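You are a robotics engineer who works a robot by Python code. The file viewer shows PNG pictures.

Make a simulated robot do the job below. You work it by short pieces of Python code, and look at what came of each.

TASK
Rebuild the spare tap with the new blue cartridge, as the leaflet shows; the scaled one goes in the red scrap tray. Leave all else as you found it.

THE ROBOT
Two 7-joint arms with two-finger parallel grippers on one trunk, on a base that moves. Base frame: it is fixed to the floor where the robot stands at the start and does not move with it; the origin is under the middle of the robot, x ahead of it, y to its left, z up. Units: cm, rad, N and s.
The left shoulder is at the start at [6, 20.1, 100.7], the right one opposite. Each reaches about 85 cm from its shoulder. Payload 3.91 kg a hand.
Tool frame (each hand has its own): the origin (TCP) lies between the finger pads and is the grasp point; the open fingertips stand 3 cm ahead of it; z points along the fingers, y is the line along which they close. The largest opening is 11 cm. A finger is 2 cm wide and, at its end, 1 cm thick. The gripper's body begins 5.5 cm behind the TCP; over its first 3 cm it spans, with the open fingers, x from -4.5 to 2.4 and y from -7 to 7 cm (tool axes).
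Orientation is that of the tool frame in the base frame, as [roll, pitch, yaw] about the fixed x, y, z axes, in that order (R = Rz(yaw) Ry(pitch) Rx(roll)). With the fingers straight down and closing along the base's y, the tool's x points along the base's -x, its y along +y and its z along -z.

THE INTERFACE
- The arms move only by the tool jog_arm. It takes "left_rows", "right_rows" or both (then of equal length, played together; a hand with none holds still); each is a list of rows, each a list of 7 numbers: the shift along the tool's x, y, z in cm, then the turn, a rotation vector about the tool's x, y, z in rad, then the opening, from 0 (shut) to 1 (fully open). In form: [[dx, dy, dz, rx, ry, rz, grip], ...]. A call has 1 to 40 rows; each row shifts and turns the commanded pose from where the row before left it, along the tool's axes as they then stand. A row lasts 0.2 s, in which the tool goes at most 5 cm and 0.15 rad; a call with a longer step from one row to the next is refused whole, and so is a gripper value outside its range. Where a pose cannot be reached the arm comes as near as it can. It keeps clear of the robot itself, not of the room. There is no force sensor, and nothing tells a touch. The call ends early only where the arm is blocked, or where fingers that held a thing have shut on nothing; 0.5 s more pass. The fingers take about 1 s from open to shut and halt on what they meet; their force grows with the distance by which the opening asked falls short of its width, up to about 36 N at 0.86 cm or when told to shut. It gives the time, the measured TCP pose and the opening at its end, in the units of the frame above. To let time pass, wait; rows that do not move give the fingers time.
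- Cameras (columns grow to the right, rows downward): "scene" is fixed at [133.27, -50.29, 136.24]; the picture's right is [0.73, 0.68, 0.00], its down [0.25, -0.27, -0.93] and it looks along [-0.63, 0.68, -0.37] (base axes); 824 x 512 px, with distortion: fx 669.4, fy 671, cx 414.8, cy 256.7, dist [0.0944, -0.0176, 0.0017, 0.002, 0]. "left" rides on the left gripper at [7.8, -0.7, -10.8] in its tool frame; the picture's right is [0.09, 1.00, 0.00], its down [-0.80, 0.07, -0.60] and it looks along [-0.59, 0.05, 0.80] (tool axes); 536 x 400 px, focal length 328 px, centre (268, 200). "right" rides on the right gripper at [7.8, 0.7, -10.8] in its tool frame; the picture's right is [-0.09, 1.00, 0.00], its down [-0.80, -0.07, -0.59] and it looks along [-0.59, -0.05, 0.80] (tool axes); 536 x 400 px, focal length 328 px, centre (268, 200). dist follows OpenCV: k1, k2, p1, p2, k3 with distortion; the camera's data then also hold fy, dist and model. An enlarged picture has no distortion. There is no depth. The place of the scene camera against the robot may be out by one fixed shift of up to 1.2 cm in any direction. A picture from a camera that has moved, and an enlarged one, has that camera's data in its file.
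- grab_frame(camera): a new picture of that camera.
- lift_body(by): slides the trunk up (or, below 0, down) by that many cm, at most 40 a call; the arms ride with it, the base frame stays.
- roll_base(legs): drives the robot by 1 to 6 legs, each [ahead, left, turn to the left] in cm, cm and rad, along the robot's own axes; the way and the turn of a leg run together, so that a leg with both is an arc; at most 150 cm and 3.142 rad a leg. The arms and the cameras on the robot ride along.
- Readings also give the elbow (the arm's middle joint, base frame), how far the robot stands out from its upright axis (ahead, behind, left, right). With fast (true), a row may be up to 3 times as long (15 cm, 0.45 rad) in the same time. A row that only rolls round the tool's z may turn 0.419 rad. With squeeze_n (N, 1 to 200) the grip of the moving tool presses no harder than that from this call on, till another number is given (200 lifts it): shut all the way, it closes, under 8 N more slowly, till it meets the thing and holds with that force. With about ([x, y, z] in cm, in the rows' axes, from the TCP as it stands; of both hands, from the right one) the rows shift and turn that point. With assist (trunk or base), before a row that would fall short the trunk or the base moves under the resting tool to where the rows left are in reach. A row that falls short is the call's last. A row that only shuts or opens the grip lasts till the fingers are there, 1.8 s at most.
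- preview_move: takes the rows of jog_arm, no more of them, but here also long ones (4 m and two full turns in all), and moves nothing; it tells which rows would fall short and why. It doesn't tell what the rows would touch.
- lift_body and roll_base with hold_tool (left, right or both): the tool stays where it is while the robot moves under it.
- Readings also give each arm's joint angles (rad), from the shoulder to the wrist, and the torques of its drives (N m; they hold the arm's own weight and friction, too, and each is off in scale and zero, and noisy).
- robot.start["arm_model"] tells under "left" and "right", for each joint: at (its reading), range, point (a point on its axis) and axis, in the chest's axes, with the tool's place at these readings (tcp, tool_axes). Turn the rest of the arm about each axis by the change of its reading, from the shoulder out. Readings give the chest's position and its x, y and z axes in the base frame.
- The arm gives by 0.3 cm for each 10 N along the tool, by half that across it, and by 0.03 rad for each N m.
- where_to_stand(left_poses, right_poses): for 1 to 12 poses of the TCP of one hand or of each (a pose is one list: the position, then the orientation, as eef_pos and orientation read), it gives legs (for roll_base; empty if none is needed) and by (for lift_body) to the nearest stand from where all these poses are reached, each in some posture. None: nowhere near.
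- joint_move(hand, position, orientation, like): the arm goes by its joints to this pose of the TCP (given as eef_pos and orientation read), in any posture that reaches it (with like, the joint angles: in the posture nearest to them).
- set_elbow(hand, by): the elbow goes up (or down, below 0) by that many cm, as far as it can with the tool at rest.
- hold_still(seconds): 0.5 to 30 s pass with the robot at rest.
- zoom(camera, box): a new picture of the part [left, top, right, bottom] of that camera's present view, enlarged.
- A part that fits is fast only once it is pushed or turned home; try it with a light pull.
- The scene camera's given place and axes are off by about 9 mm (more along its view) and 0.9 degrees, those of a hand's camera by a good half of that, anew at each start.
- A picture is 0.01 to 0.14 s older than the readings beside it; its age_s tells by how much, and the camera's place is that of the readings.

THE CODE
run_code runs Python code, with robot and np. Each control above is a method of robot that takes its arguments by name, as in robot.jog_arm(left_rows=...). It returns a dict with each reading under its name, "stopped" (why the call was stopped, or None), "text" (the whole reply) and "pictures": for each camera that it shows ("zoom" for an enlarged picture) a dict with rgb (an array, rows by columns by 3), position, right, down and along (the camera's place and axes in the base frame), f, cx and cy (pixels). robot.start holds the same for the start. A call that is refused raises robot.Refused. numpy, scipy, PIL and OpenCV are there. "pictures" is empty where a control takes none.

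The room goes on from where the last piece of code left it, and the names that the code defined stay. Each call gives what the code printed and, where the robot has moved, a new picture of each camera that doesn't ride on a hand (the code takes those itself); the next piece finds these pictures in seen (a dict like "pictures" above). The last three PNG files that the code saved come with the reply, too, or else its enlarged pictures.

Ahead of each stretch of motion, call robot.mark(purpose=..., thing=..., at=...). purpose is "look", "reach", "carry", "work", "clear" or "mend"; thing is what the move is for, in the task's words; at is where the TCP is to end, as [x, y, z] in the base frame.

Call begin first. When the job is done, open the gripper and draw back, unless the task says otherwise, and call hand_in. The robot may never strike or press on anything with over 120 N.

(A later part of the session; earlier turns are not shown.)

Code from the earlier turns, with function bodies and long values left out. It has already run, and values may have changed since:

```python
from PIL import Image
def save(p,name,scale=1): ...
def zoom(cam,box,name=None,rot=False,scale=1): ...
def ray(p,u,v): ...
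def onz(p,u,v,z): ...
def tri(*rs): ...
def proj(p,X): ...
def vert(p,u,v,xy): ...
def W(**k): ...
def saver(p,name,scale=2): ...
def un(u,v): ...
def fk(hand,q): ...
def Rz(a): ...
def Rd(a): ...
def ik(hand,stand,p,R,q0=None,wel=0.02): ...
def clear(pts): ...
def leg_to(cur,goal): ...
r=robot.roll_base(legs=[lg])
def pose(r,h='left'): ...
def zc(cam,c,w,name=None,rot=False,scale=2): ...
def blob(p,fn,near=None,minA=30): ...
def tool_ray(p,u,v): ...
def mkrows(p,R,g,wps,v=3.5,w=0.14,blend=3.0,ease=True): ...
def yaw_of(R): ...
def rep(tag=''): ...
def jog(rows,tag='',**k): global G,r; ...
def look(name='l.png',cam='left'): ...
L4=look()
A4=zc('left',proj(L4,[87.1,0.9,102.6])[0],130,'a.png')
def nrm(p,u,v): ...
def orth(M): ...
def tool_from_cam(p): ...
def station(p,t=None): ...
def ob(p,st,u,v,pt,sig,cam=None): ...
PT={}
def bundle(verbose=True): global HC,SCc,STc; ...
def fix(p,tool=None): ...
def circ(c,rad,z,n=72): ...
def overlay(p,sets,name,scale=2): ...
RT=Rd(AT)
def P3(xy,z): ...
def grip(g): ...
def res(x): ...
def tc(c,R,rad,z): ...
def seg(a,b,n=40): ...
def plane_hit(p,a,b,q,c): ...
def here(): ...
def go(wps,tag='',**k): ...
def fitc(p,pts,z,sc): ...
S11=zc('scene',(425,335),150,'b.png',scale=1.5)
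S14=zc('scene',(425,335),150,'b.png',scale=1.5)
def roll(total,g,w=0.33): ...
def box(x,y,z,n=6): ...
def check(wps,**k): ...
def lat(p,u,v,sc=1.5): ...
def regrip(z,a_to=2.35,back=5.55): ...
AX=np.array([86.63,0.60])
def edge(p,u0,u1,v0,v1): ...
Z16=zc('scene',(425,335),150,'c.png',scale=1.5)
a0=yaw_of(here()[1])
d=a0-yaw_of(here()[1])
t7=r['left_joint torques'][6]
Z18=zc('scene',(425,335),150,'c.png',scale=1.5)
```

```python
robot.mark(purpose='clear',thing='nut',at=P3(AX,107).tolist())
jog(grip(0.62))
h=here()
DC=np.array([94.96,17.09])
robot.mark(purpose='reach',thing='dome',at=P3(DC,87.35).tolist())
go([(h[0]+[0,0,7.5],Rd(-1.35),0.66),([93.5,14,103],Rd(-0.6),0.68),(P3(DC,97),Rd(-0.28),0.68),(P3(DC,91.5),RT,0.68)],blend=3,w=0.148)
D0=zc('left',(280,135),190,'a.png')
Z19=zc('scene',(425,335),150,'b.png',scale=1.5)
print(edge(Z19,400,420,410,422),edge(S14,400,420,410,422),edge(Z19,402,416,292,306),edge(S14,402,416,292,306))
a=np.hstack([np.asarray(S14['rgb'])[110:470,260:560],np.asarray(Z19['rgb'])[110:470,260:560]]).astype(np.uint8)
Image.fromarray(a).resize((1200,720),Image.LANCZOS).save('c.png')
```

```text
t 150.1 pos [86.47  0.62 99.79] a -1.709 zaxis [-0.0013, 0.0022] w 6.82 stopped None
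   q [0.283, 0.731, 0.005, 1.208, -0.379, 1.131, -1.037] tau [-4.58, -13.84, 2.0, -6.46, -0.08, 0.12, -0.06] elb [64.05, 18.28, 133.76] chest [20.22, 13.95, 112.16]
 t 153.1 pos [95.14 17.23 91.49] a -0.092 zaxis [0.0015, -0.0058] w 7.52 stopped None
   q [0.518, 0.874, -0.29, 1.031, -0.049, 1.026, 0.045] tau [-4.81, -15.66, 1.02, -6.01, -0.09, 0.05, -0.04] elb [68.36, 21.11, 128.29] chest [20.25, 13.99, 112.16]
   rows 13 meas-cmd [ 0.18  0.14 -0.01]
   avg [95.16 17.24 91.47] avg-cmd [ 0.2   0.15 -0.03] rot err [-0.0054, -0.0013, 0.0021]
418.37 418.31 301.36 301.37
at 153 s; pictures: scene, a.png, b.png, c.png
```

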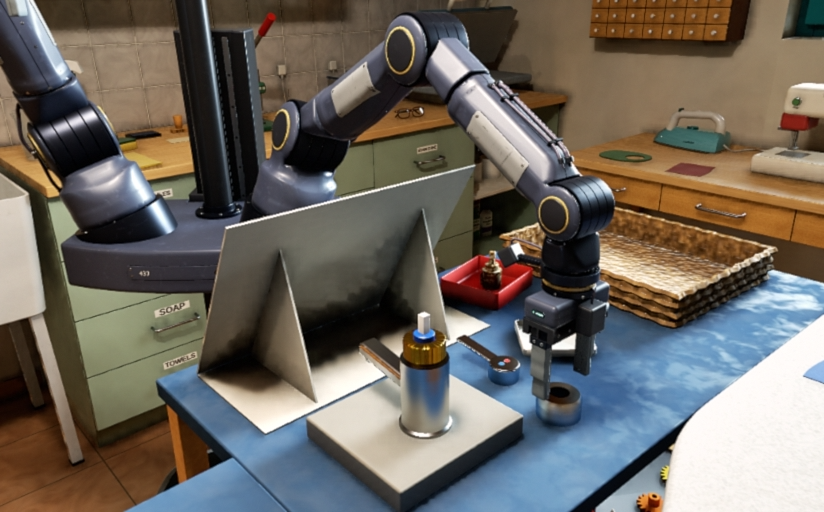

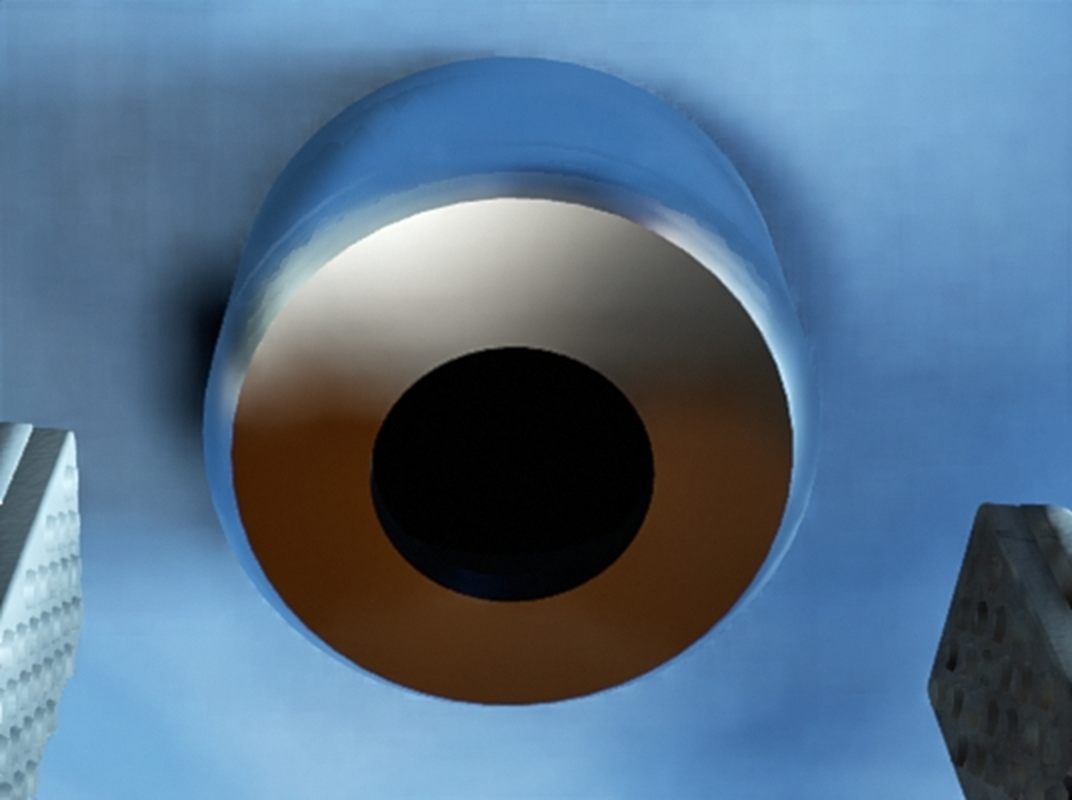

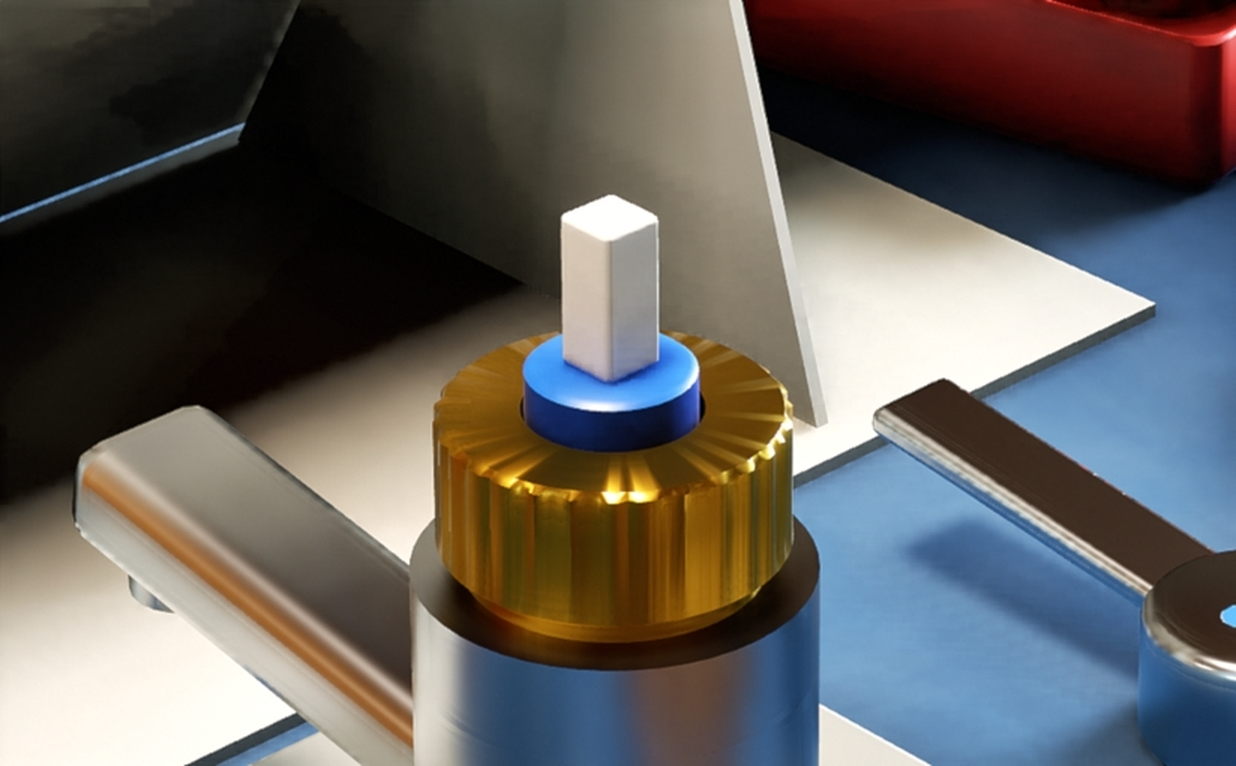

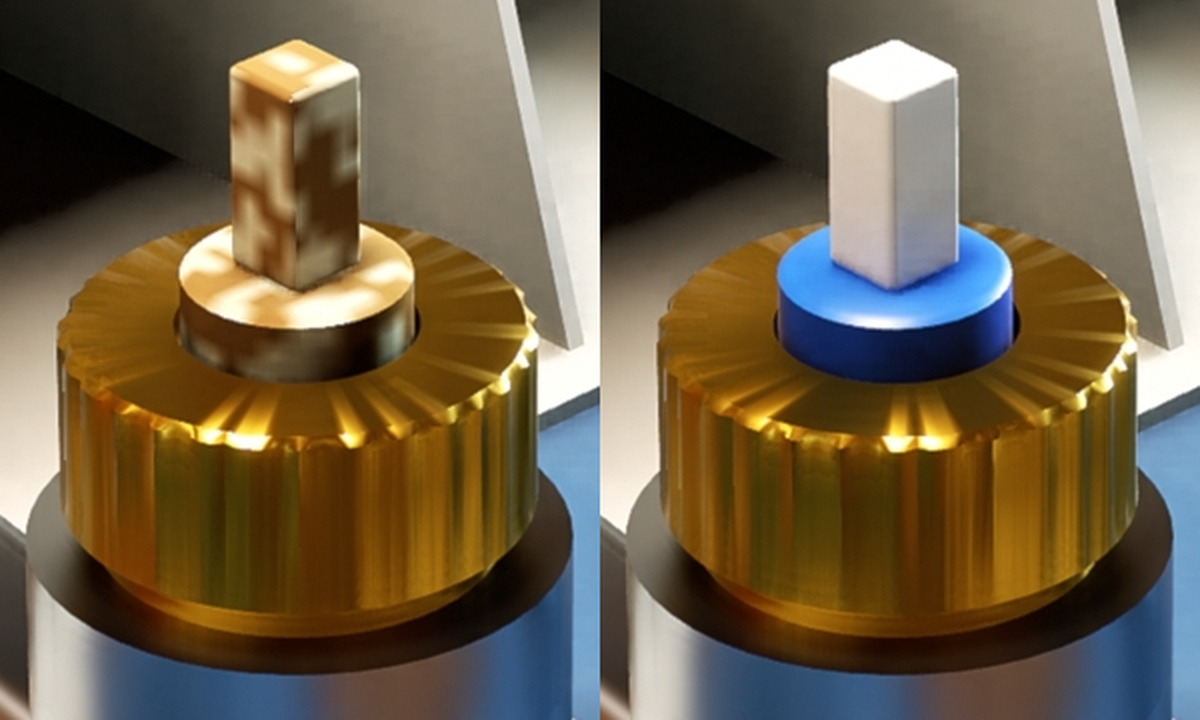

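```python
dd=fitc(fix(D0),[(231,455),(518,198),(794,445),(510,704),(320,270),(712,270),(310,635),(710,630)],87.13,2);print(dd)
go([(P3((dd[:2]+DC)/2,87.6),RT,0.65)],v=1.5,post=grip(0))
DG2=here()
D1=zc('left',(280,165),220,'a.png')
robot.mark(purpose='carry',thing='dome',at=P3(AX,99.8).tolist())
go([(DG2[0]+[0,0,8],RT,0),([92,11.5,106],None,0),(P3(AX+[0.1,0.2],109.3),None,0),(P3(AX,103.1),RT,0)],blend=2.8,v=3.2)
D2=zc('left',(280,165),220,'b.png')
Z20=zc('scene',(425,335),150,'c.png',scale=1.5)
```

```text
[94.97 17.15  2.57]
 t 155.6 pos [94.98 17.07 87.7 ] a -0.096 zaxis [-0.0038, 0.002] w 5.49 stopped None
   q [0.536, 0.948, -0.288, 1.023, -0.047, 0.969, 0.045] tau [-4.35, -15.91, 0.64, -6.27, -0.02, 0.11, -0.03] elb [69.45, 20.82, 125.77] chest [20.25, 13.98, 112.16]
   rows 5 meas-cmd [ 0.02 -0.05  0.1 ]
   avg [95.01 17.05 87.65] avg-cmd [ 0.05 -0.07  0.05] rot err [0.002, 0.0046, -0.0034]
 t 158.9 pos [ 86.38   0.49 103.  ] a -0.098 zaxis [0.0082, 0.0018] w 5.49 stopped None
   q [0.077, 0.702, -0.316, 1.192, -0.148, 1.157, 0.445] tau [-4.63, -13.46, 1.16, -7.0, -0.06, 0.15, -0.02] elb [61.42, 15.16, 135.95] chest [20.21, 13.94, 112.16]
   rows 14 meas-cmd [-0.25 -0.11 -0.1 ]
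   avg [ 86.33   0.55 102.98] avg-cmd [-0.3  -0.05 -0.12] rot err [0.002, -0.0077, -0.0035]
at 159 s; pictures: scene, a.png, b.png, c.png
```

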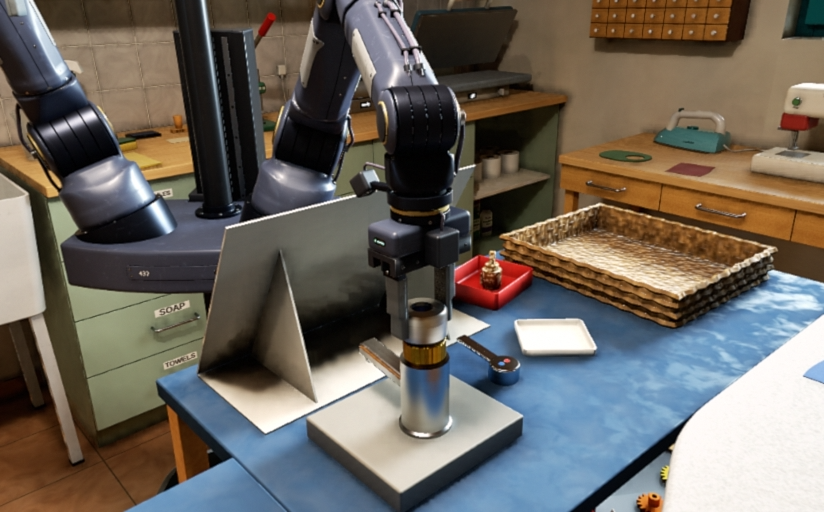

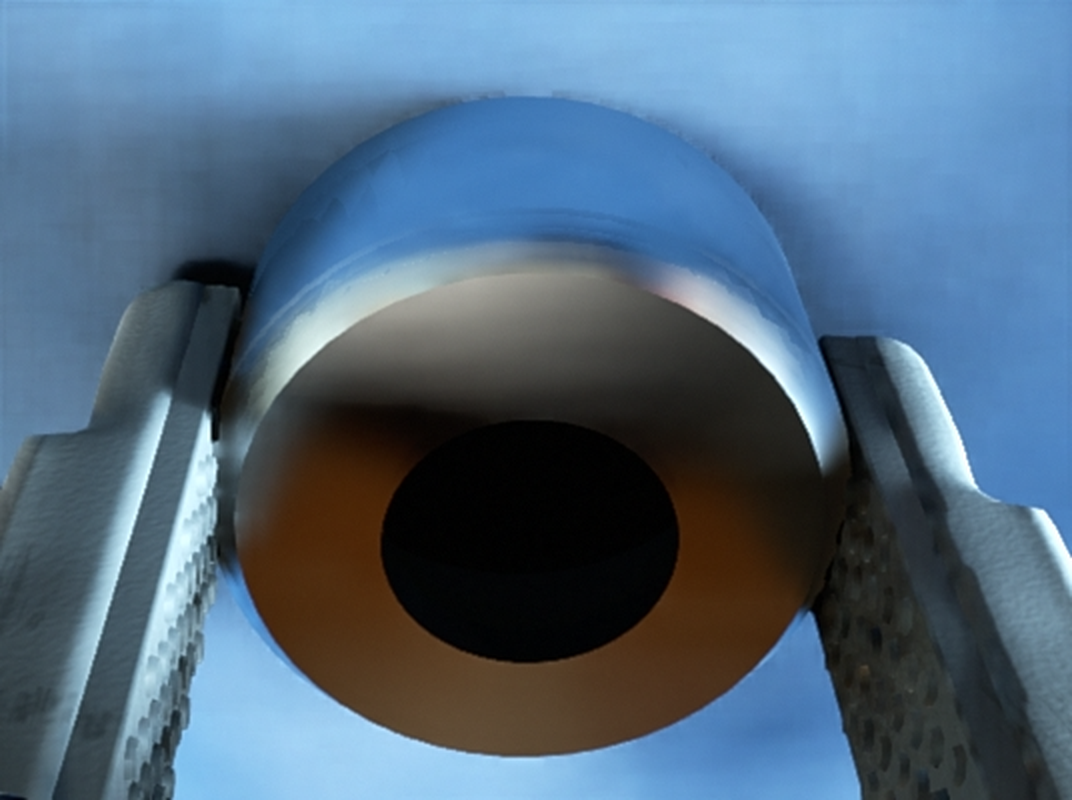

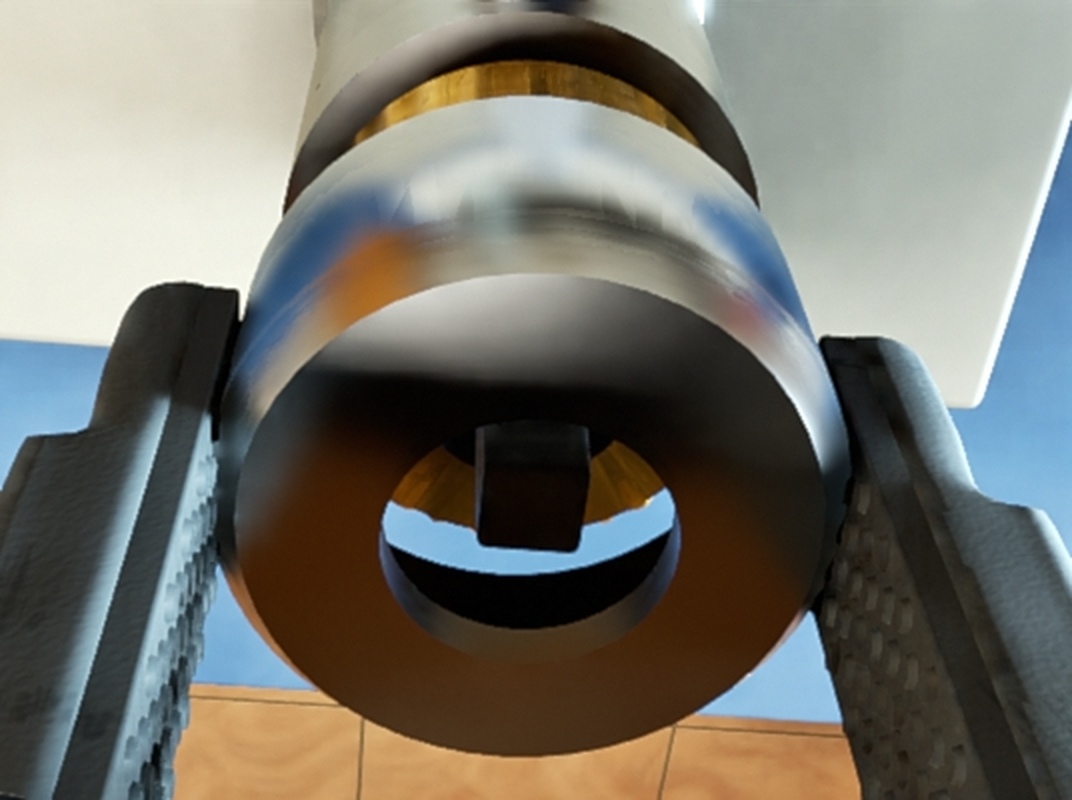

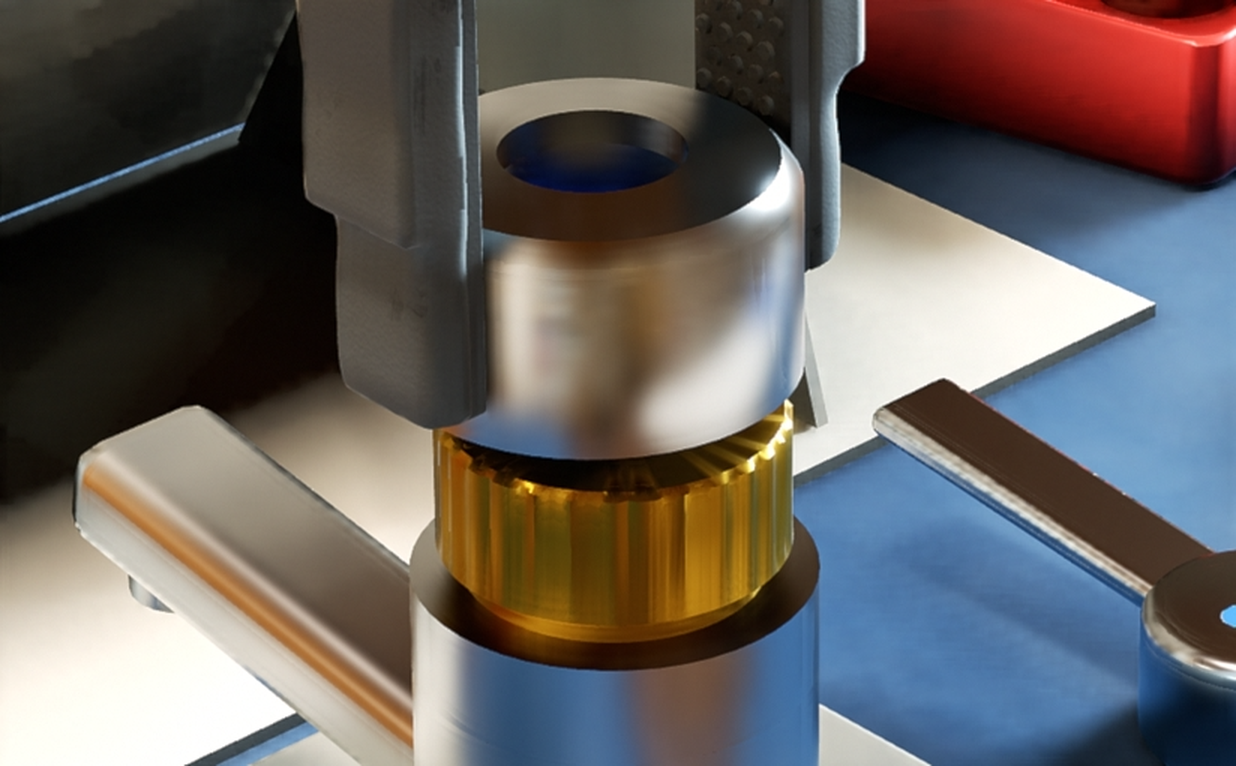

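```python
h=here();f=fix(D2);fz=fix(Z20)
dt=fitc(f,[(234,520),(540,274),(826,520),(525,757),(325,345),(750,352),(320,692),(730,690)],h[0][2]-0.5,2)
db=fitc(f,[(535,96),(370,138),(700,147),(300,195),(760,208)],h[0][2]-3.6,2)
b=fitc(f,[(288,200),(535,13),(758,190),(400,47),(670,57),(330,112),(730,125)],96.27,2)
st=onz(f,531/2,505/2,101.6)
print('dome top',dt,'dome bottom',db,'body',b,'stem',st)
ld=lat(fz,(497+688)/2,151);lb=lat(fz,614.5,565);lo=lat(fz,(518+707)/2,364)
print('lat dome',ld,'body',lb,'orig hole',lo, 'right edge',lat(fz,804,365),lat(fz,819,565))
```

```text
dome top [86.32  0.53  2.57] dome bottom [86.36  0.55  2.87] body [86.55  0.64  2.82] stem [ 86.54   0.59 101.6 ]
lat dome -0.25926474744537403 body 0.003286497366441148 orig hole -0.0061247292214853845 right edge 2.6408555864957184 2.8733523044031446
at 159 s; pictures: none, as the robot has not moved
```

```python
go([(h[0]+[0.26,0.08,-0.5],orth(DG2[1]+RT),0)],v=0.5)
D3=zc('left',(280,165),220,'b.png')
Z21=zc('scene',(425,335),150,'c.png',scale=1.5)
```

```text
t 159.6 pos [ 86.68   0.51 102.48] a -0.097 zaxis [-0.0049, 0.0011] w 5.49 stopped None
   q [0.091, 0.721, -0.312, 1.169, -0.138, 1.171, 0.433] tau [-5.08, -13.29, 1.29, -6.7, -0.02, 0.06, 0.01] elb [61.86, 15.37, 135.32] chest [20.22, 13.94, 112.16]
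   rows 2 meas-cmd [ 0.09 -0.12 -0.  ]
   avg [ 86.64   0.53 102.52] avg-cmd [ 0.04 -0.1   0.04] rot err [0.0009, 0.0027, -0.002]
at 160 s; pictures: scene, b.png, c.png
```

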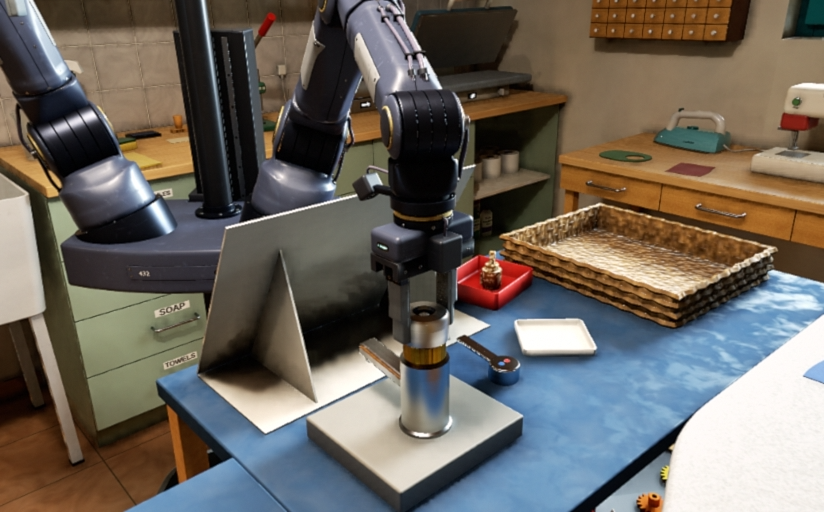

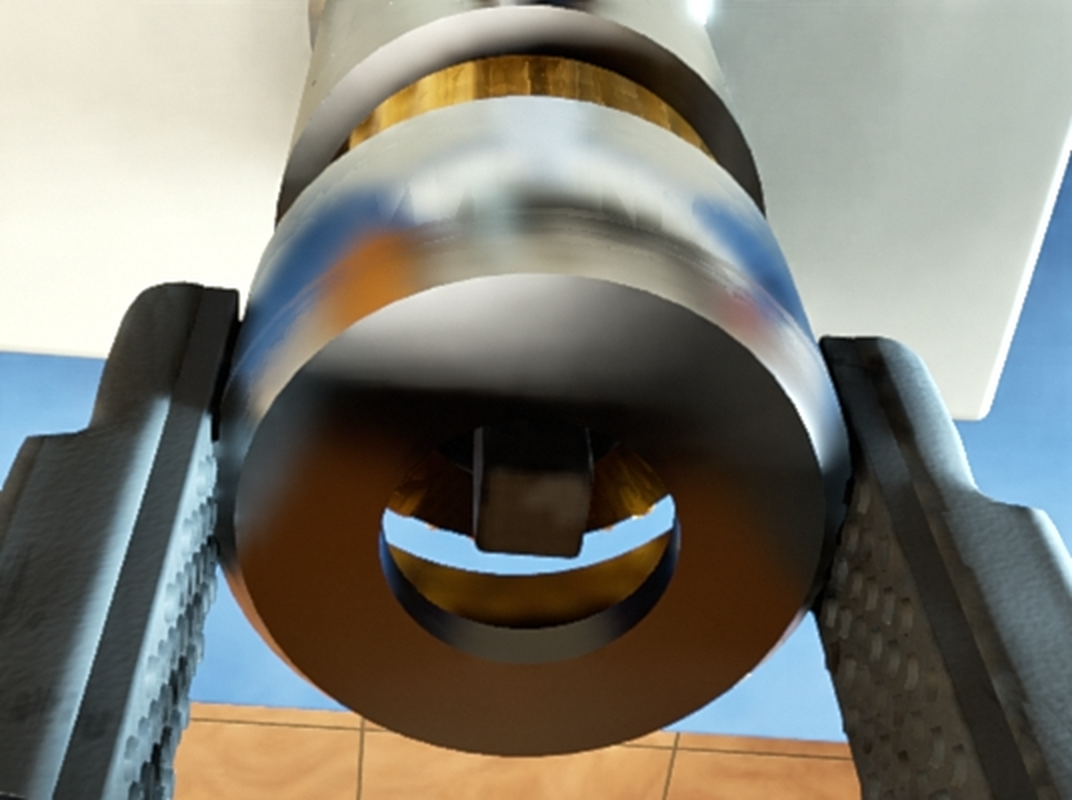

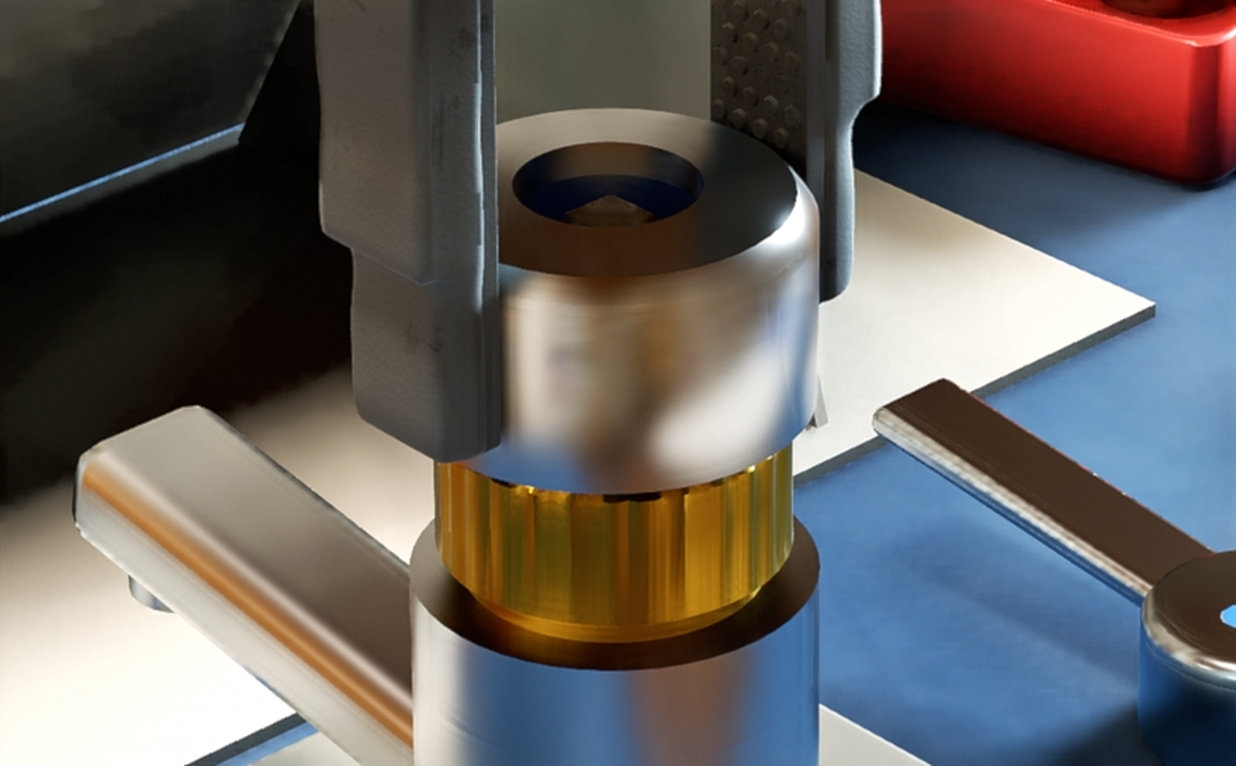

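```python
h=here()
robot.mark(purpose='work',thing='dome',at=P3(AX,99.85).tolist())
go([(h[0]+[0.0,0.06,-0.9],h[1],0)],v=0.45)
h2=here()
if h2[0][2]<h[0][2]-0.7:
    go([(P3(h2[0],99.3),h2[1],0)],v=0.5)
D4=zc('left',(280,165),220,'b.png')
Z22=zc('scene',(425,335),150,'c.png',scale=1.5)
```

```text
t 160.5 pos [ 86.62   0.48 101.6 ] a -0.095 zaxis [-0.0049, 0.0011] w 5.49 stopped None
   q [0.096, 0.73, -0.312, 1.183, -0.138, 1.148, 0.433] tau [-4.79, -13.25, 1.34, -7.07, -0.05, 0.02, 0.03] elb [61.87, 15.01, 135.23] chest [20.22, 13.94, 112.16]
   rows 3 meas-cmd [-0.02 -0.11 -0.02]
   avg [ 86.57   0.5  101.62] avg-cmd [-0.07 -0.09 -0.  ] rot err [0.0002, 0.0018, 0.001]
 t 161.9 pos [86.59  0.54 99.78] a -0.097 zaxis [-0.0027, 0.0029] w 5.49 stopped None
   q [0.108, 0.756, -0.311, 1.197, -0.134, 1.101, 0.433] tau [-4.34, -8.54, 1.2, -3.86, 0.19, -0.19, 0.05] elb [62.56, 14.48, 134.47] chest [20.25, 13.9, 112.25]
   rows 6 meas-cmd [0.02 0.04 0.48]
   avg [86.59  0.57 99.78] avg-cmd [0.02 0.07 0.48] rot err [0.0005, -0.0049, -0.0002]
at 162 s; pictures: scene, b.png, c.png
```

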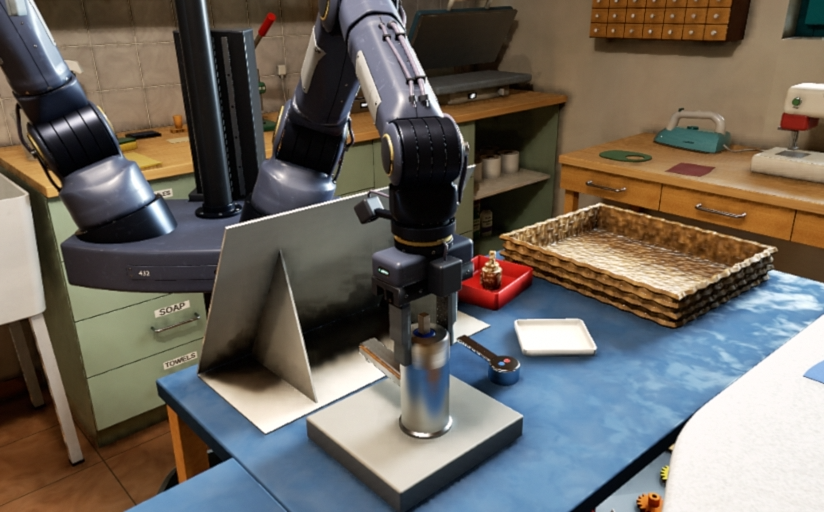

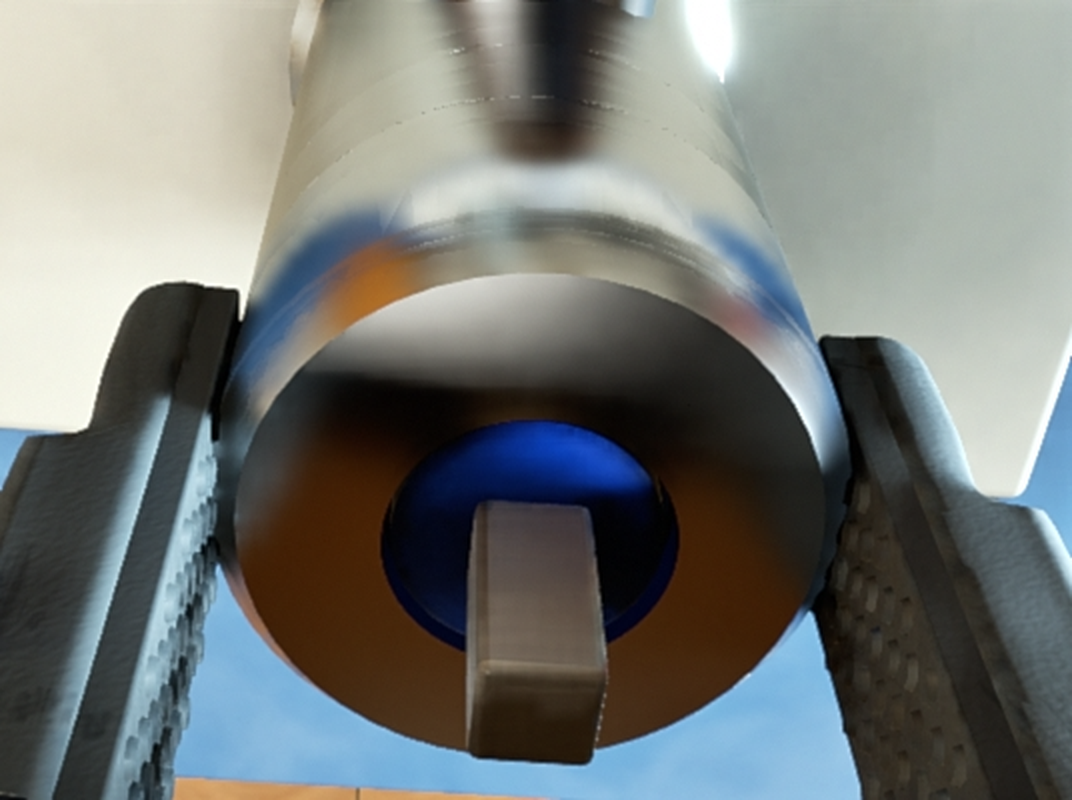

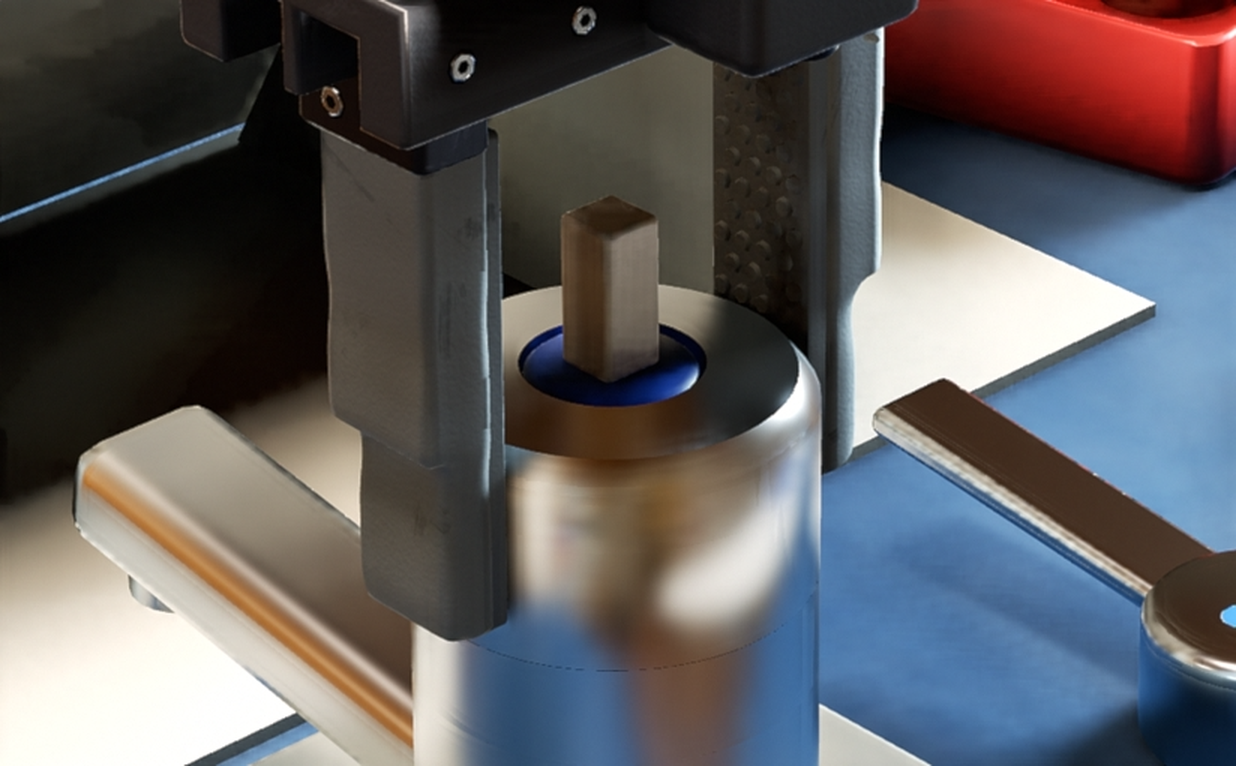

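```python
jog([[0,0,-0.4,0,0,0,0],[0,0,-0.26,0,0,0,0]])
print(here()[0])
Z23=zc('scene',(425,335),150,'c.png',scale=1.5)
print([edge(p,402,416,262,278) for p in (S11,Z22,Z23)],[edge(p,445,455,183,200) for p in (S11,Z22,Z23)])
```

```text
t 162.5 pos [86.6   0.54 99.78] a -0.097 zaxis [-0.0047, 0.0031] w 5.49 stopped None
   q [0.106, 0.752, -0.311, 1.201, -0.136, 1.103, 0.433] tau [-6.32, -14.89, 1.61, -7.93, 0.1, 0.0, 0.05] elb [62.13, 14.59, 134.51] chest [20.17, 13.92, 112.18]
[86.6   0.56 99.78]
[271.16, 270.68, 270.71] [190.66, 190.68, 190.63]
at 163 s; pictures: scene, c.png
```

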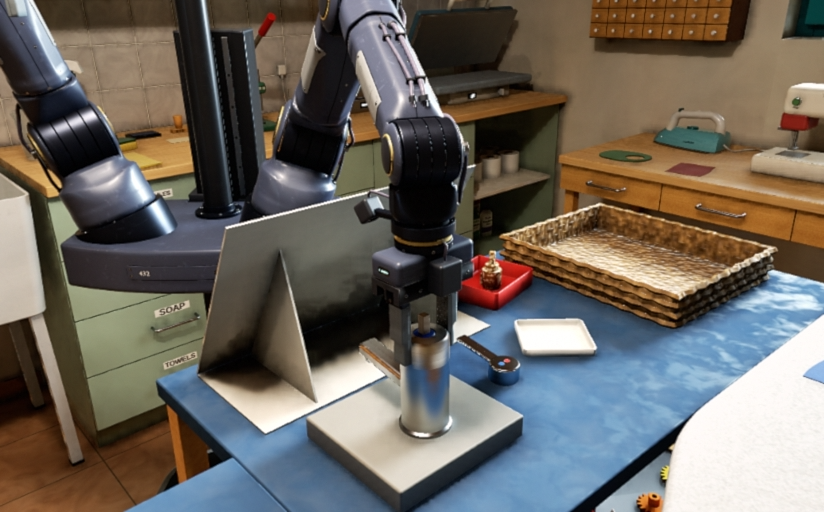

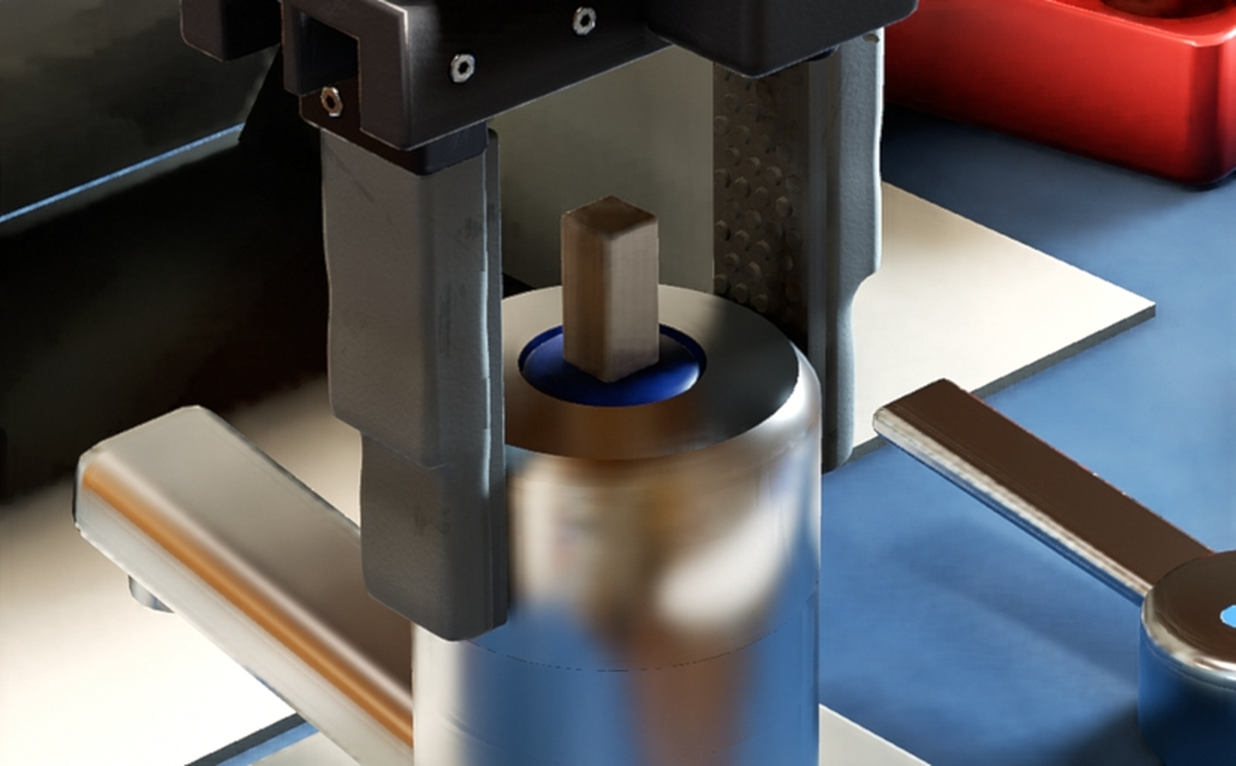

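```python
robot.mark(purpose='clear',thing='dome',at=P3(AX,107).tolist())
jog(grip(0.68))
h=here();print(h[0])
D5=zc('left',(280,200),150,'c.png')
LC=((PT['red8']+PT['blue8'])/2)[:2]
robot.mark(purpose='reach',thing='lever',at=P3(LC,87.3).tolist())
go([(h[0]+[0,0,8],RT,0.68),([85.3,14,105.5],RT,0.62),(P3(LC,98),RT,0.58),(P3(LC,91),RT,0.58)],blend=3)
V0=zc('left',(280,120),200,'a.png')
V0f=look('l.png')
Z24=zc('scene',(425,335),150,'b.png',scale=1.5)
```

```text
t 163.7 pos [ 86.44   0.6  100.06] a -0.088 zaxis [-0.0027, 0.0038] w 7.4 stopped None
   q [0.105, 0.75, -0.312, 1.197, -0.134, 1.108, 0.442] tau [-4.84, -12.74, 0.98, -6.56, -0.04, 0.12, 0.0] elb [62.29, 14.69, 134.45] chest [20.15, 13.91, 112.21]
[ 86.45   0.51 100.04]
 t 166.6 pos [84.73 19.45 90.83] a -0.098 zaxis [-0.0017, -0.0075] w 6.52 stopped None
   q [0.452, 0.641, -0.342, 1.566, -0.084, 0.733, 0.051] tau [-3.53, -12.57, 1.16, -4.85, -0.08, 0.06, 0.0] elb [63.94, 22.93, 134.83] chest [20.16, 13.96, 112.21]
   rows 13 meas-cmd [ 0.04  0.08 -0.17]
   avg [84.77 19.45 90.88] avg-cmd [ 0.08  0.08 -0.12] rot err [-0.0067, 0.002, -0.0044]
at 167 s; pictures: scene, a.png, l.png, b.png
```

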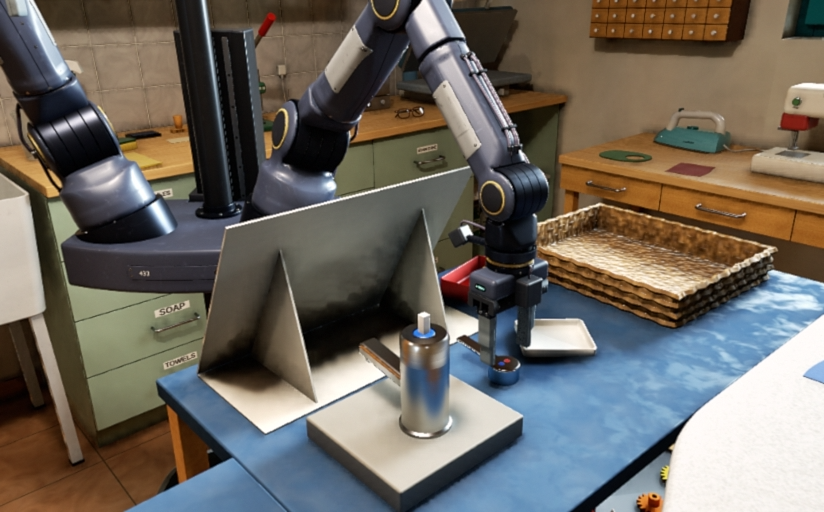

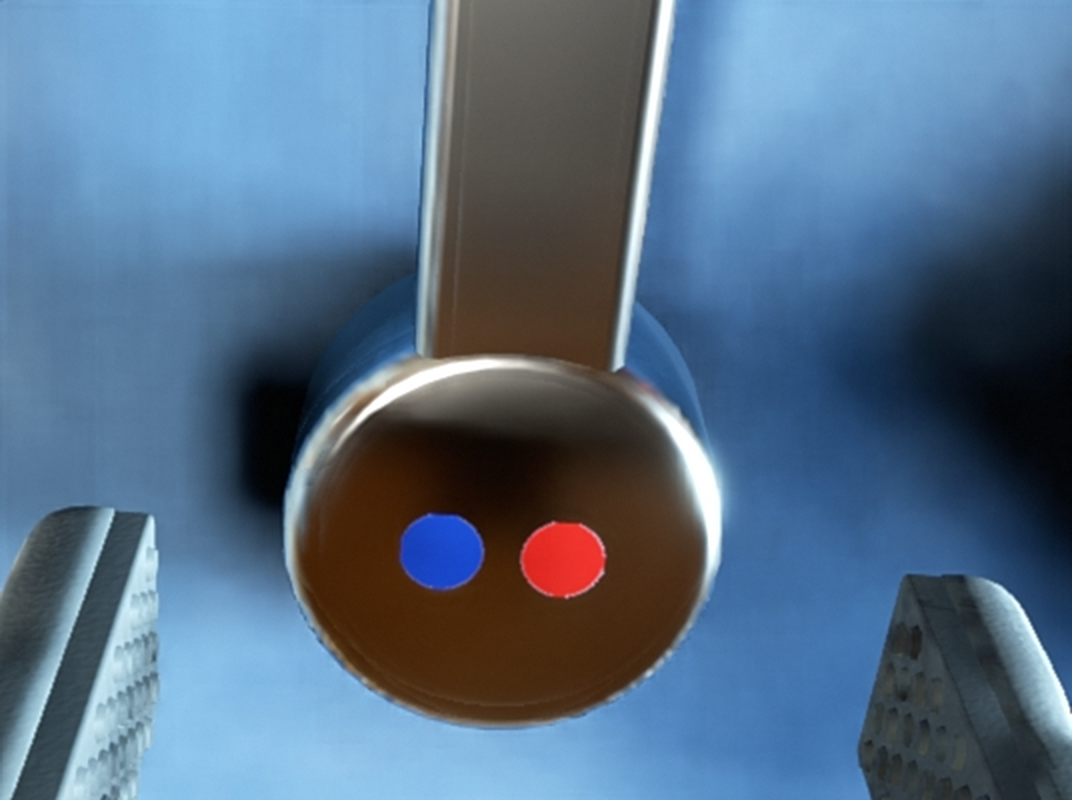

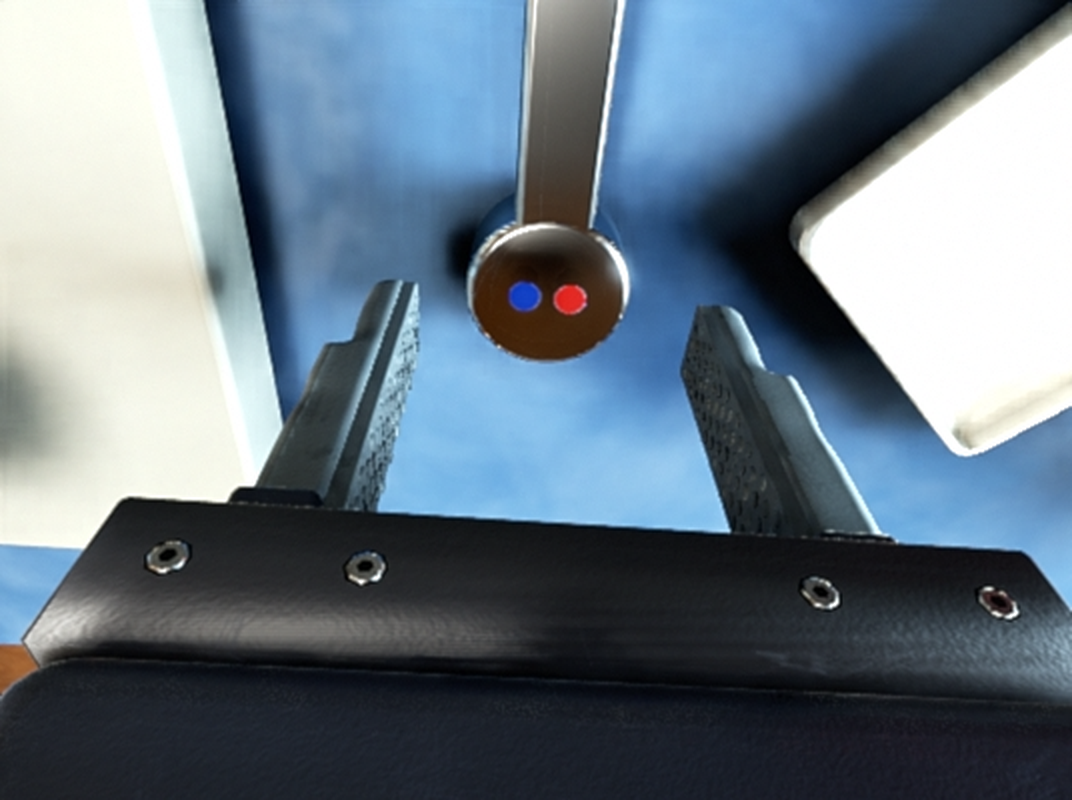

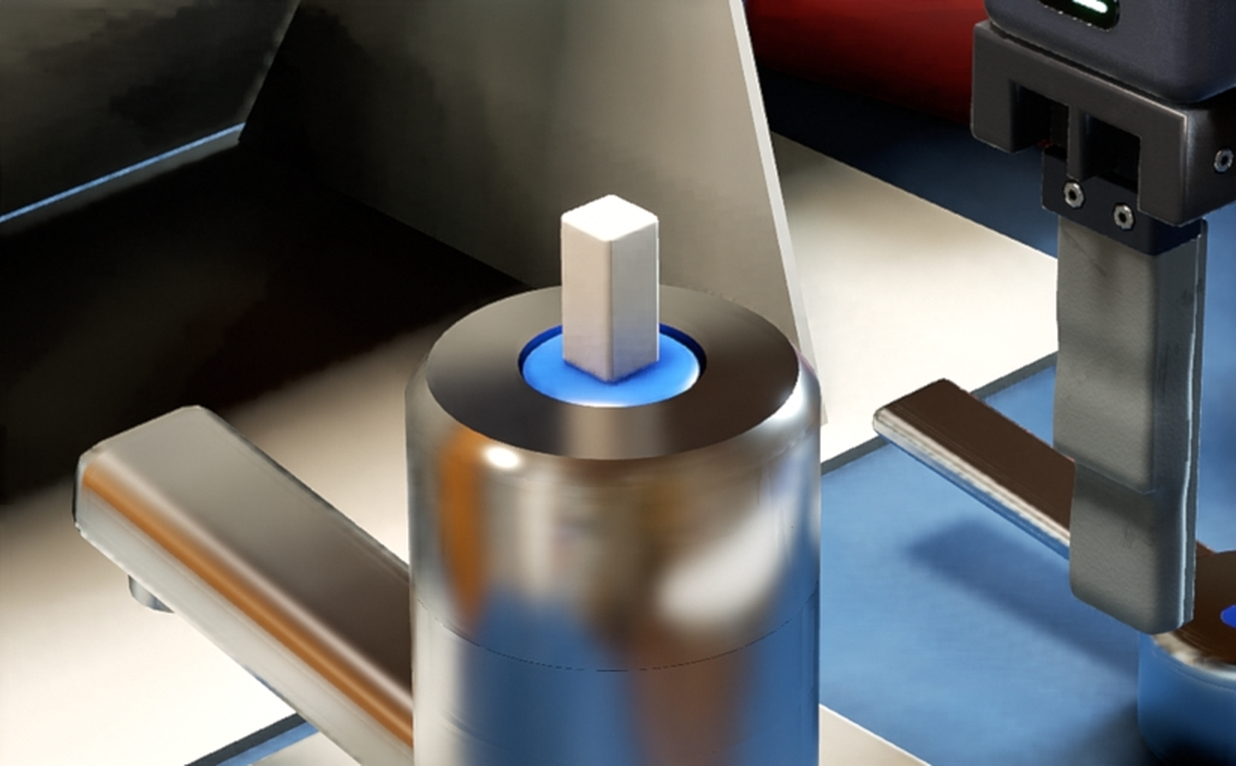

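```python
f=fix(V0)
rd,bl=onz(f,563/2,559/2,86.5),onz(f,442/2,551/2,86.5);lc=((rd+bl)/2)[:2];print(lc,LC,np.arctan2(-(rd-bl)[0],(rd-bl)[1]))
def hyaw(f,c,ztop,uv):
    a=onz(f,uv[0]/2,0,ztop+0.15);b=onz(f,uv[1]/2,0,ztop+0.15);m=(a+b)[:2]/2-c;return np.arctan2(-m[1],-m[0]),np.linalg.norm(m),np.linalg.norm(a-b)
print('now',hyaw(fix(V0f),lc,86.5,(527,626)))
f4=fix(A4);c4=((onz(f4,617/2,390/2,102.48)+onz(f4,449/2,376/2,102.48))/2)[:2]
print('orig',hyaw(fix(L4),c4,102.48,(537,624)))
go([(P3((lc+LC)/2,87.3),RT,0.52)],v=1.5,post=grip(0))
VG=here()
V1=zc('left',(280,165),200,'a.png')
robot.mark(purpose='carry',thing='lever',at=P3(AX,103.3).tolist())
go([(VG[0]+[0.3,0,9],RT,0),([86,12,106],None,0),(P3(AX+[0,0.5],108.5),None,0),(P3(AX,106),VG[1],0)],blend=2.8,v=3.0)
V2=zc('left',(280,165),200,'b.png')
Z25=zc('scene',(425,315),150,'c.png',scale=1.5)
```

```text
[84.62 19.27] [84.69 19.37] -0.0800324217038302
now (np.float64(-0.08508216136091387), np.float64(6.639684475221075), np.float64(1.951415996903438))
orig (np.float64(-0.08937604484151938), np.float64(6.086719125545433), np.float64(2.0077301925969695))
 t 169.1 pos [84.81 19.32 87.34] a -0.093 zaxis [-0.0028, 0.0019] w 4.26 stopped None
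   q [0.475, 0.723, -0.337, 1.555, -0.073, 0.663, 0.056] tau [-3.7, -13.0, 1.05, -4.42, -0.08, 0.16, 0.07] elb [65.75, 22.23, 132.43] chest [20.15, 13.96, 112.21]
   rows 5 meas-cmd [ 0.15 -0.    0.04]
   avg [84.84 19.32 87.42] avg-cmd [0.18 0.   0.12] rot err [0.0025, 0.0025, 0.0013]
 t 172.1 pos [ 86.55   0.5  105.98] a -0.091 zaxis [0.0018, -0.0028] w 4.26 stopped None
   q [0.059, 0.679, -0.328, 1.138, -0.136, 1.241, 0.438] tau [-5.45, -13.37, 1.16, -6.96, -0.06, 0.04, 0.05] elb [61.01, 15.56, 136.55] chest [20.16, 13.91, 112.21]
   rows 13 meas-cmd [-0.08 -0.1  -0.02]
   avg [ 86.57   0.56 106.02] avg-cmd [-0.06 -0.04  0.02] rot err [-0.0046, -0.0038, 0.0012]
at 172 s; pictures: scene, a.png, b.png, c.png
```

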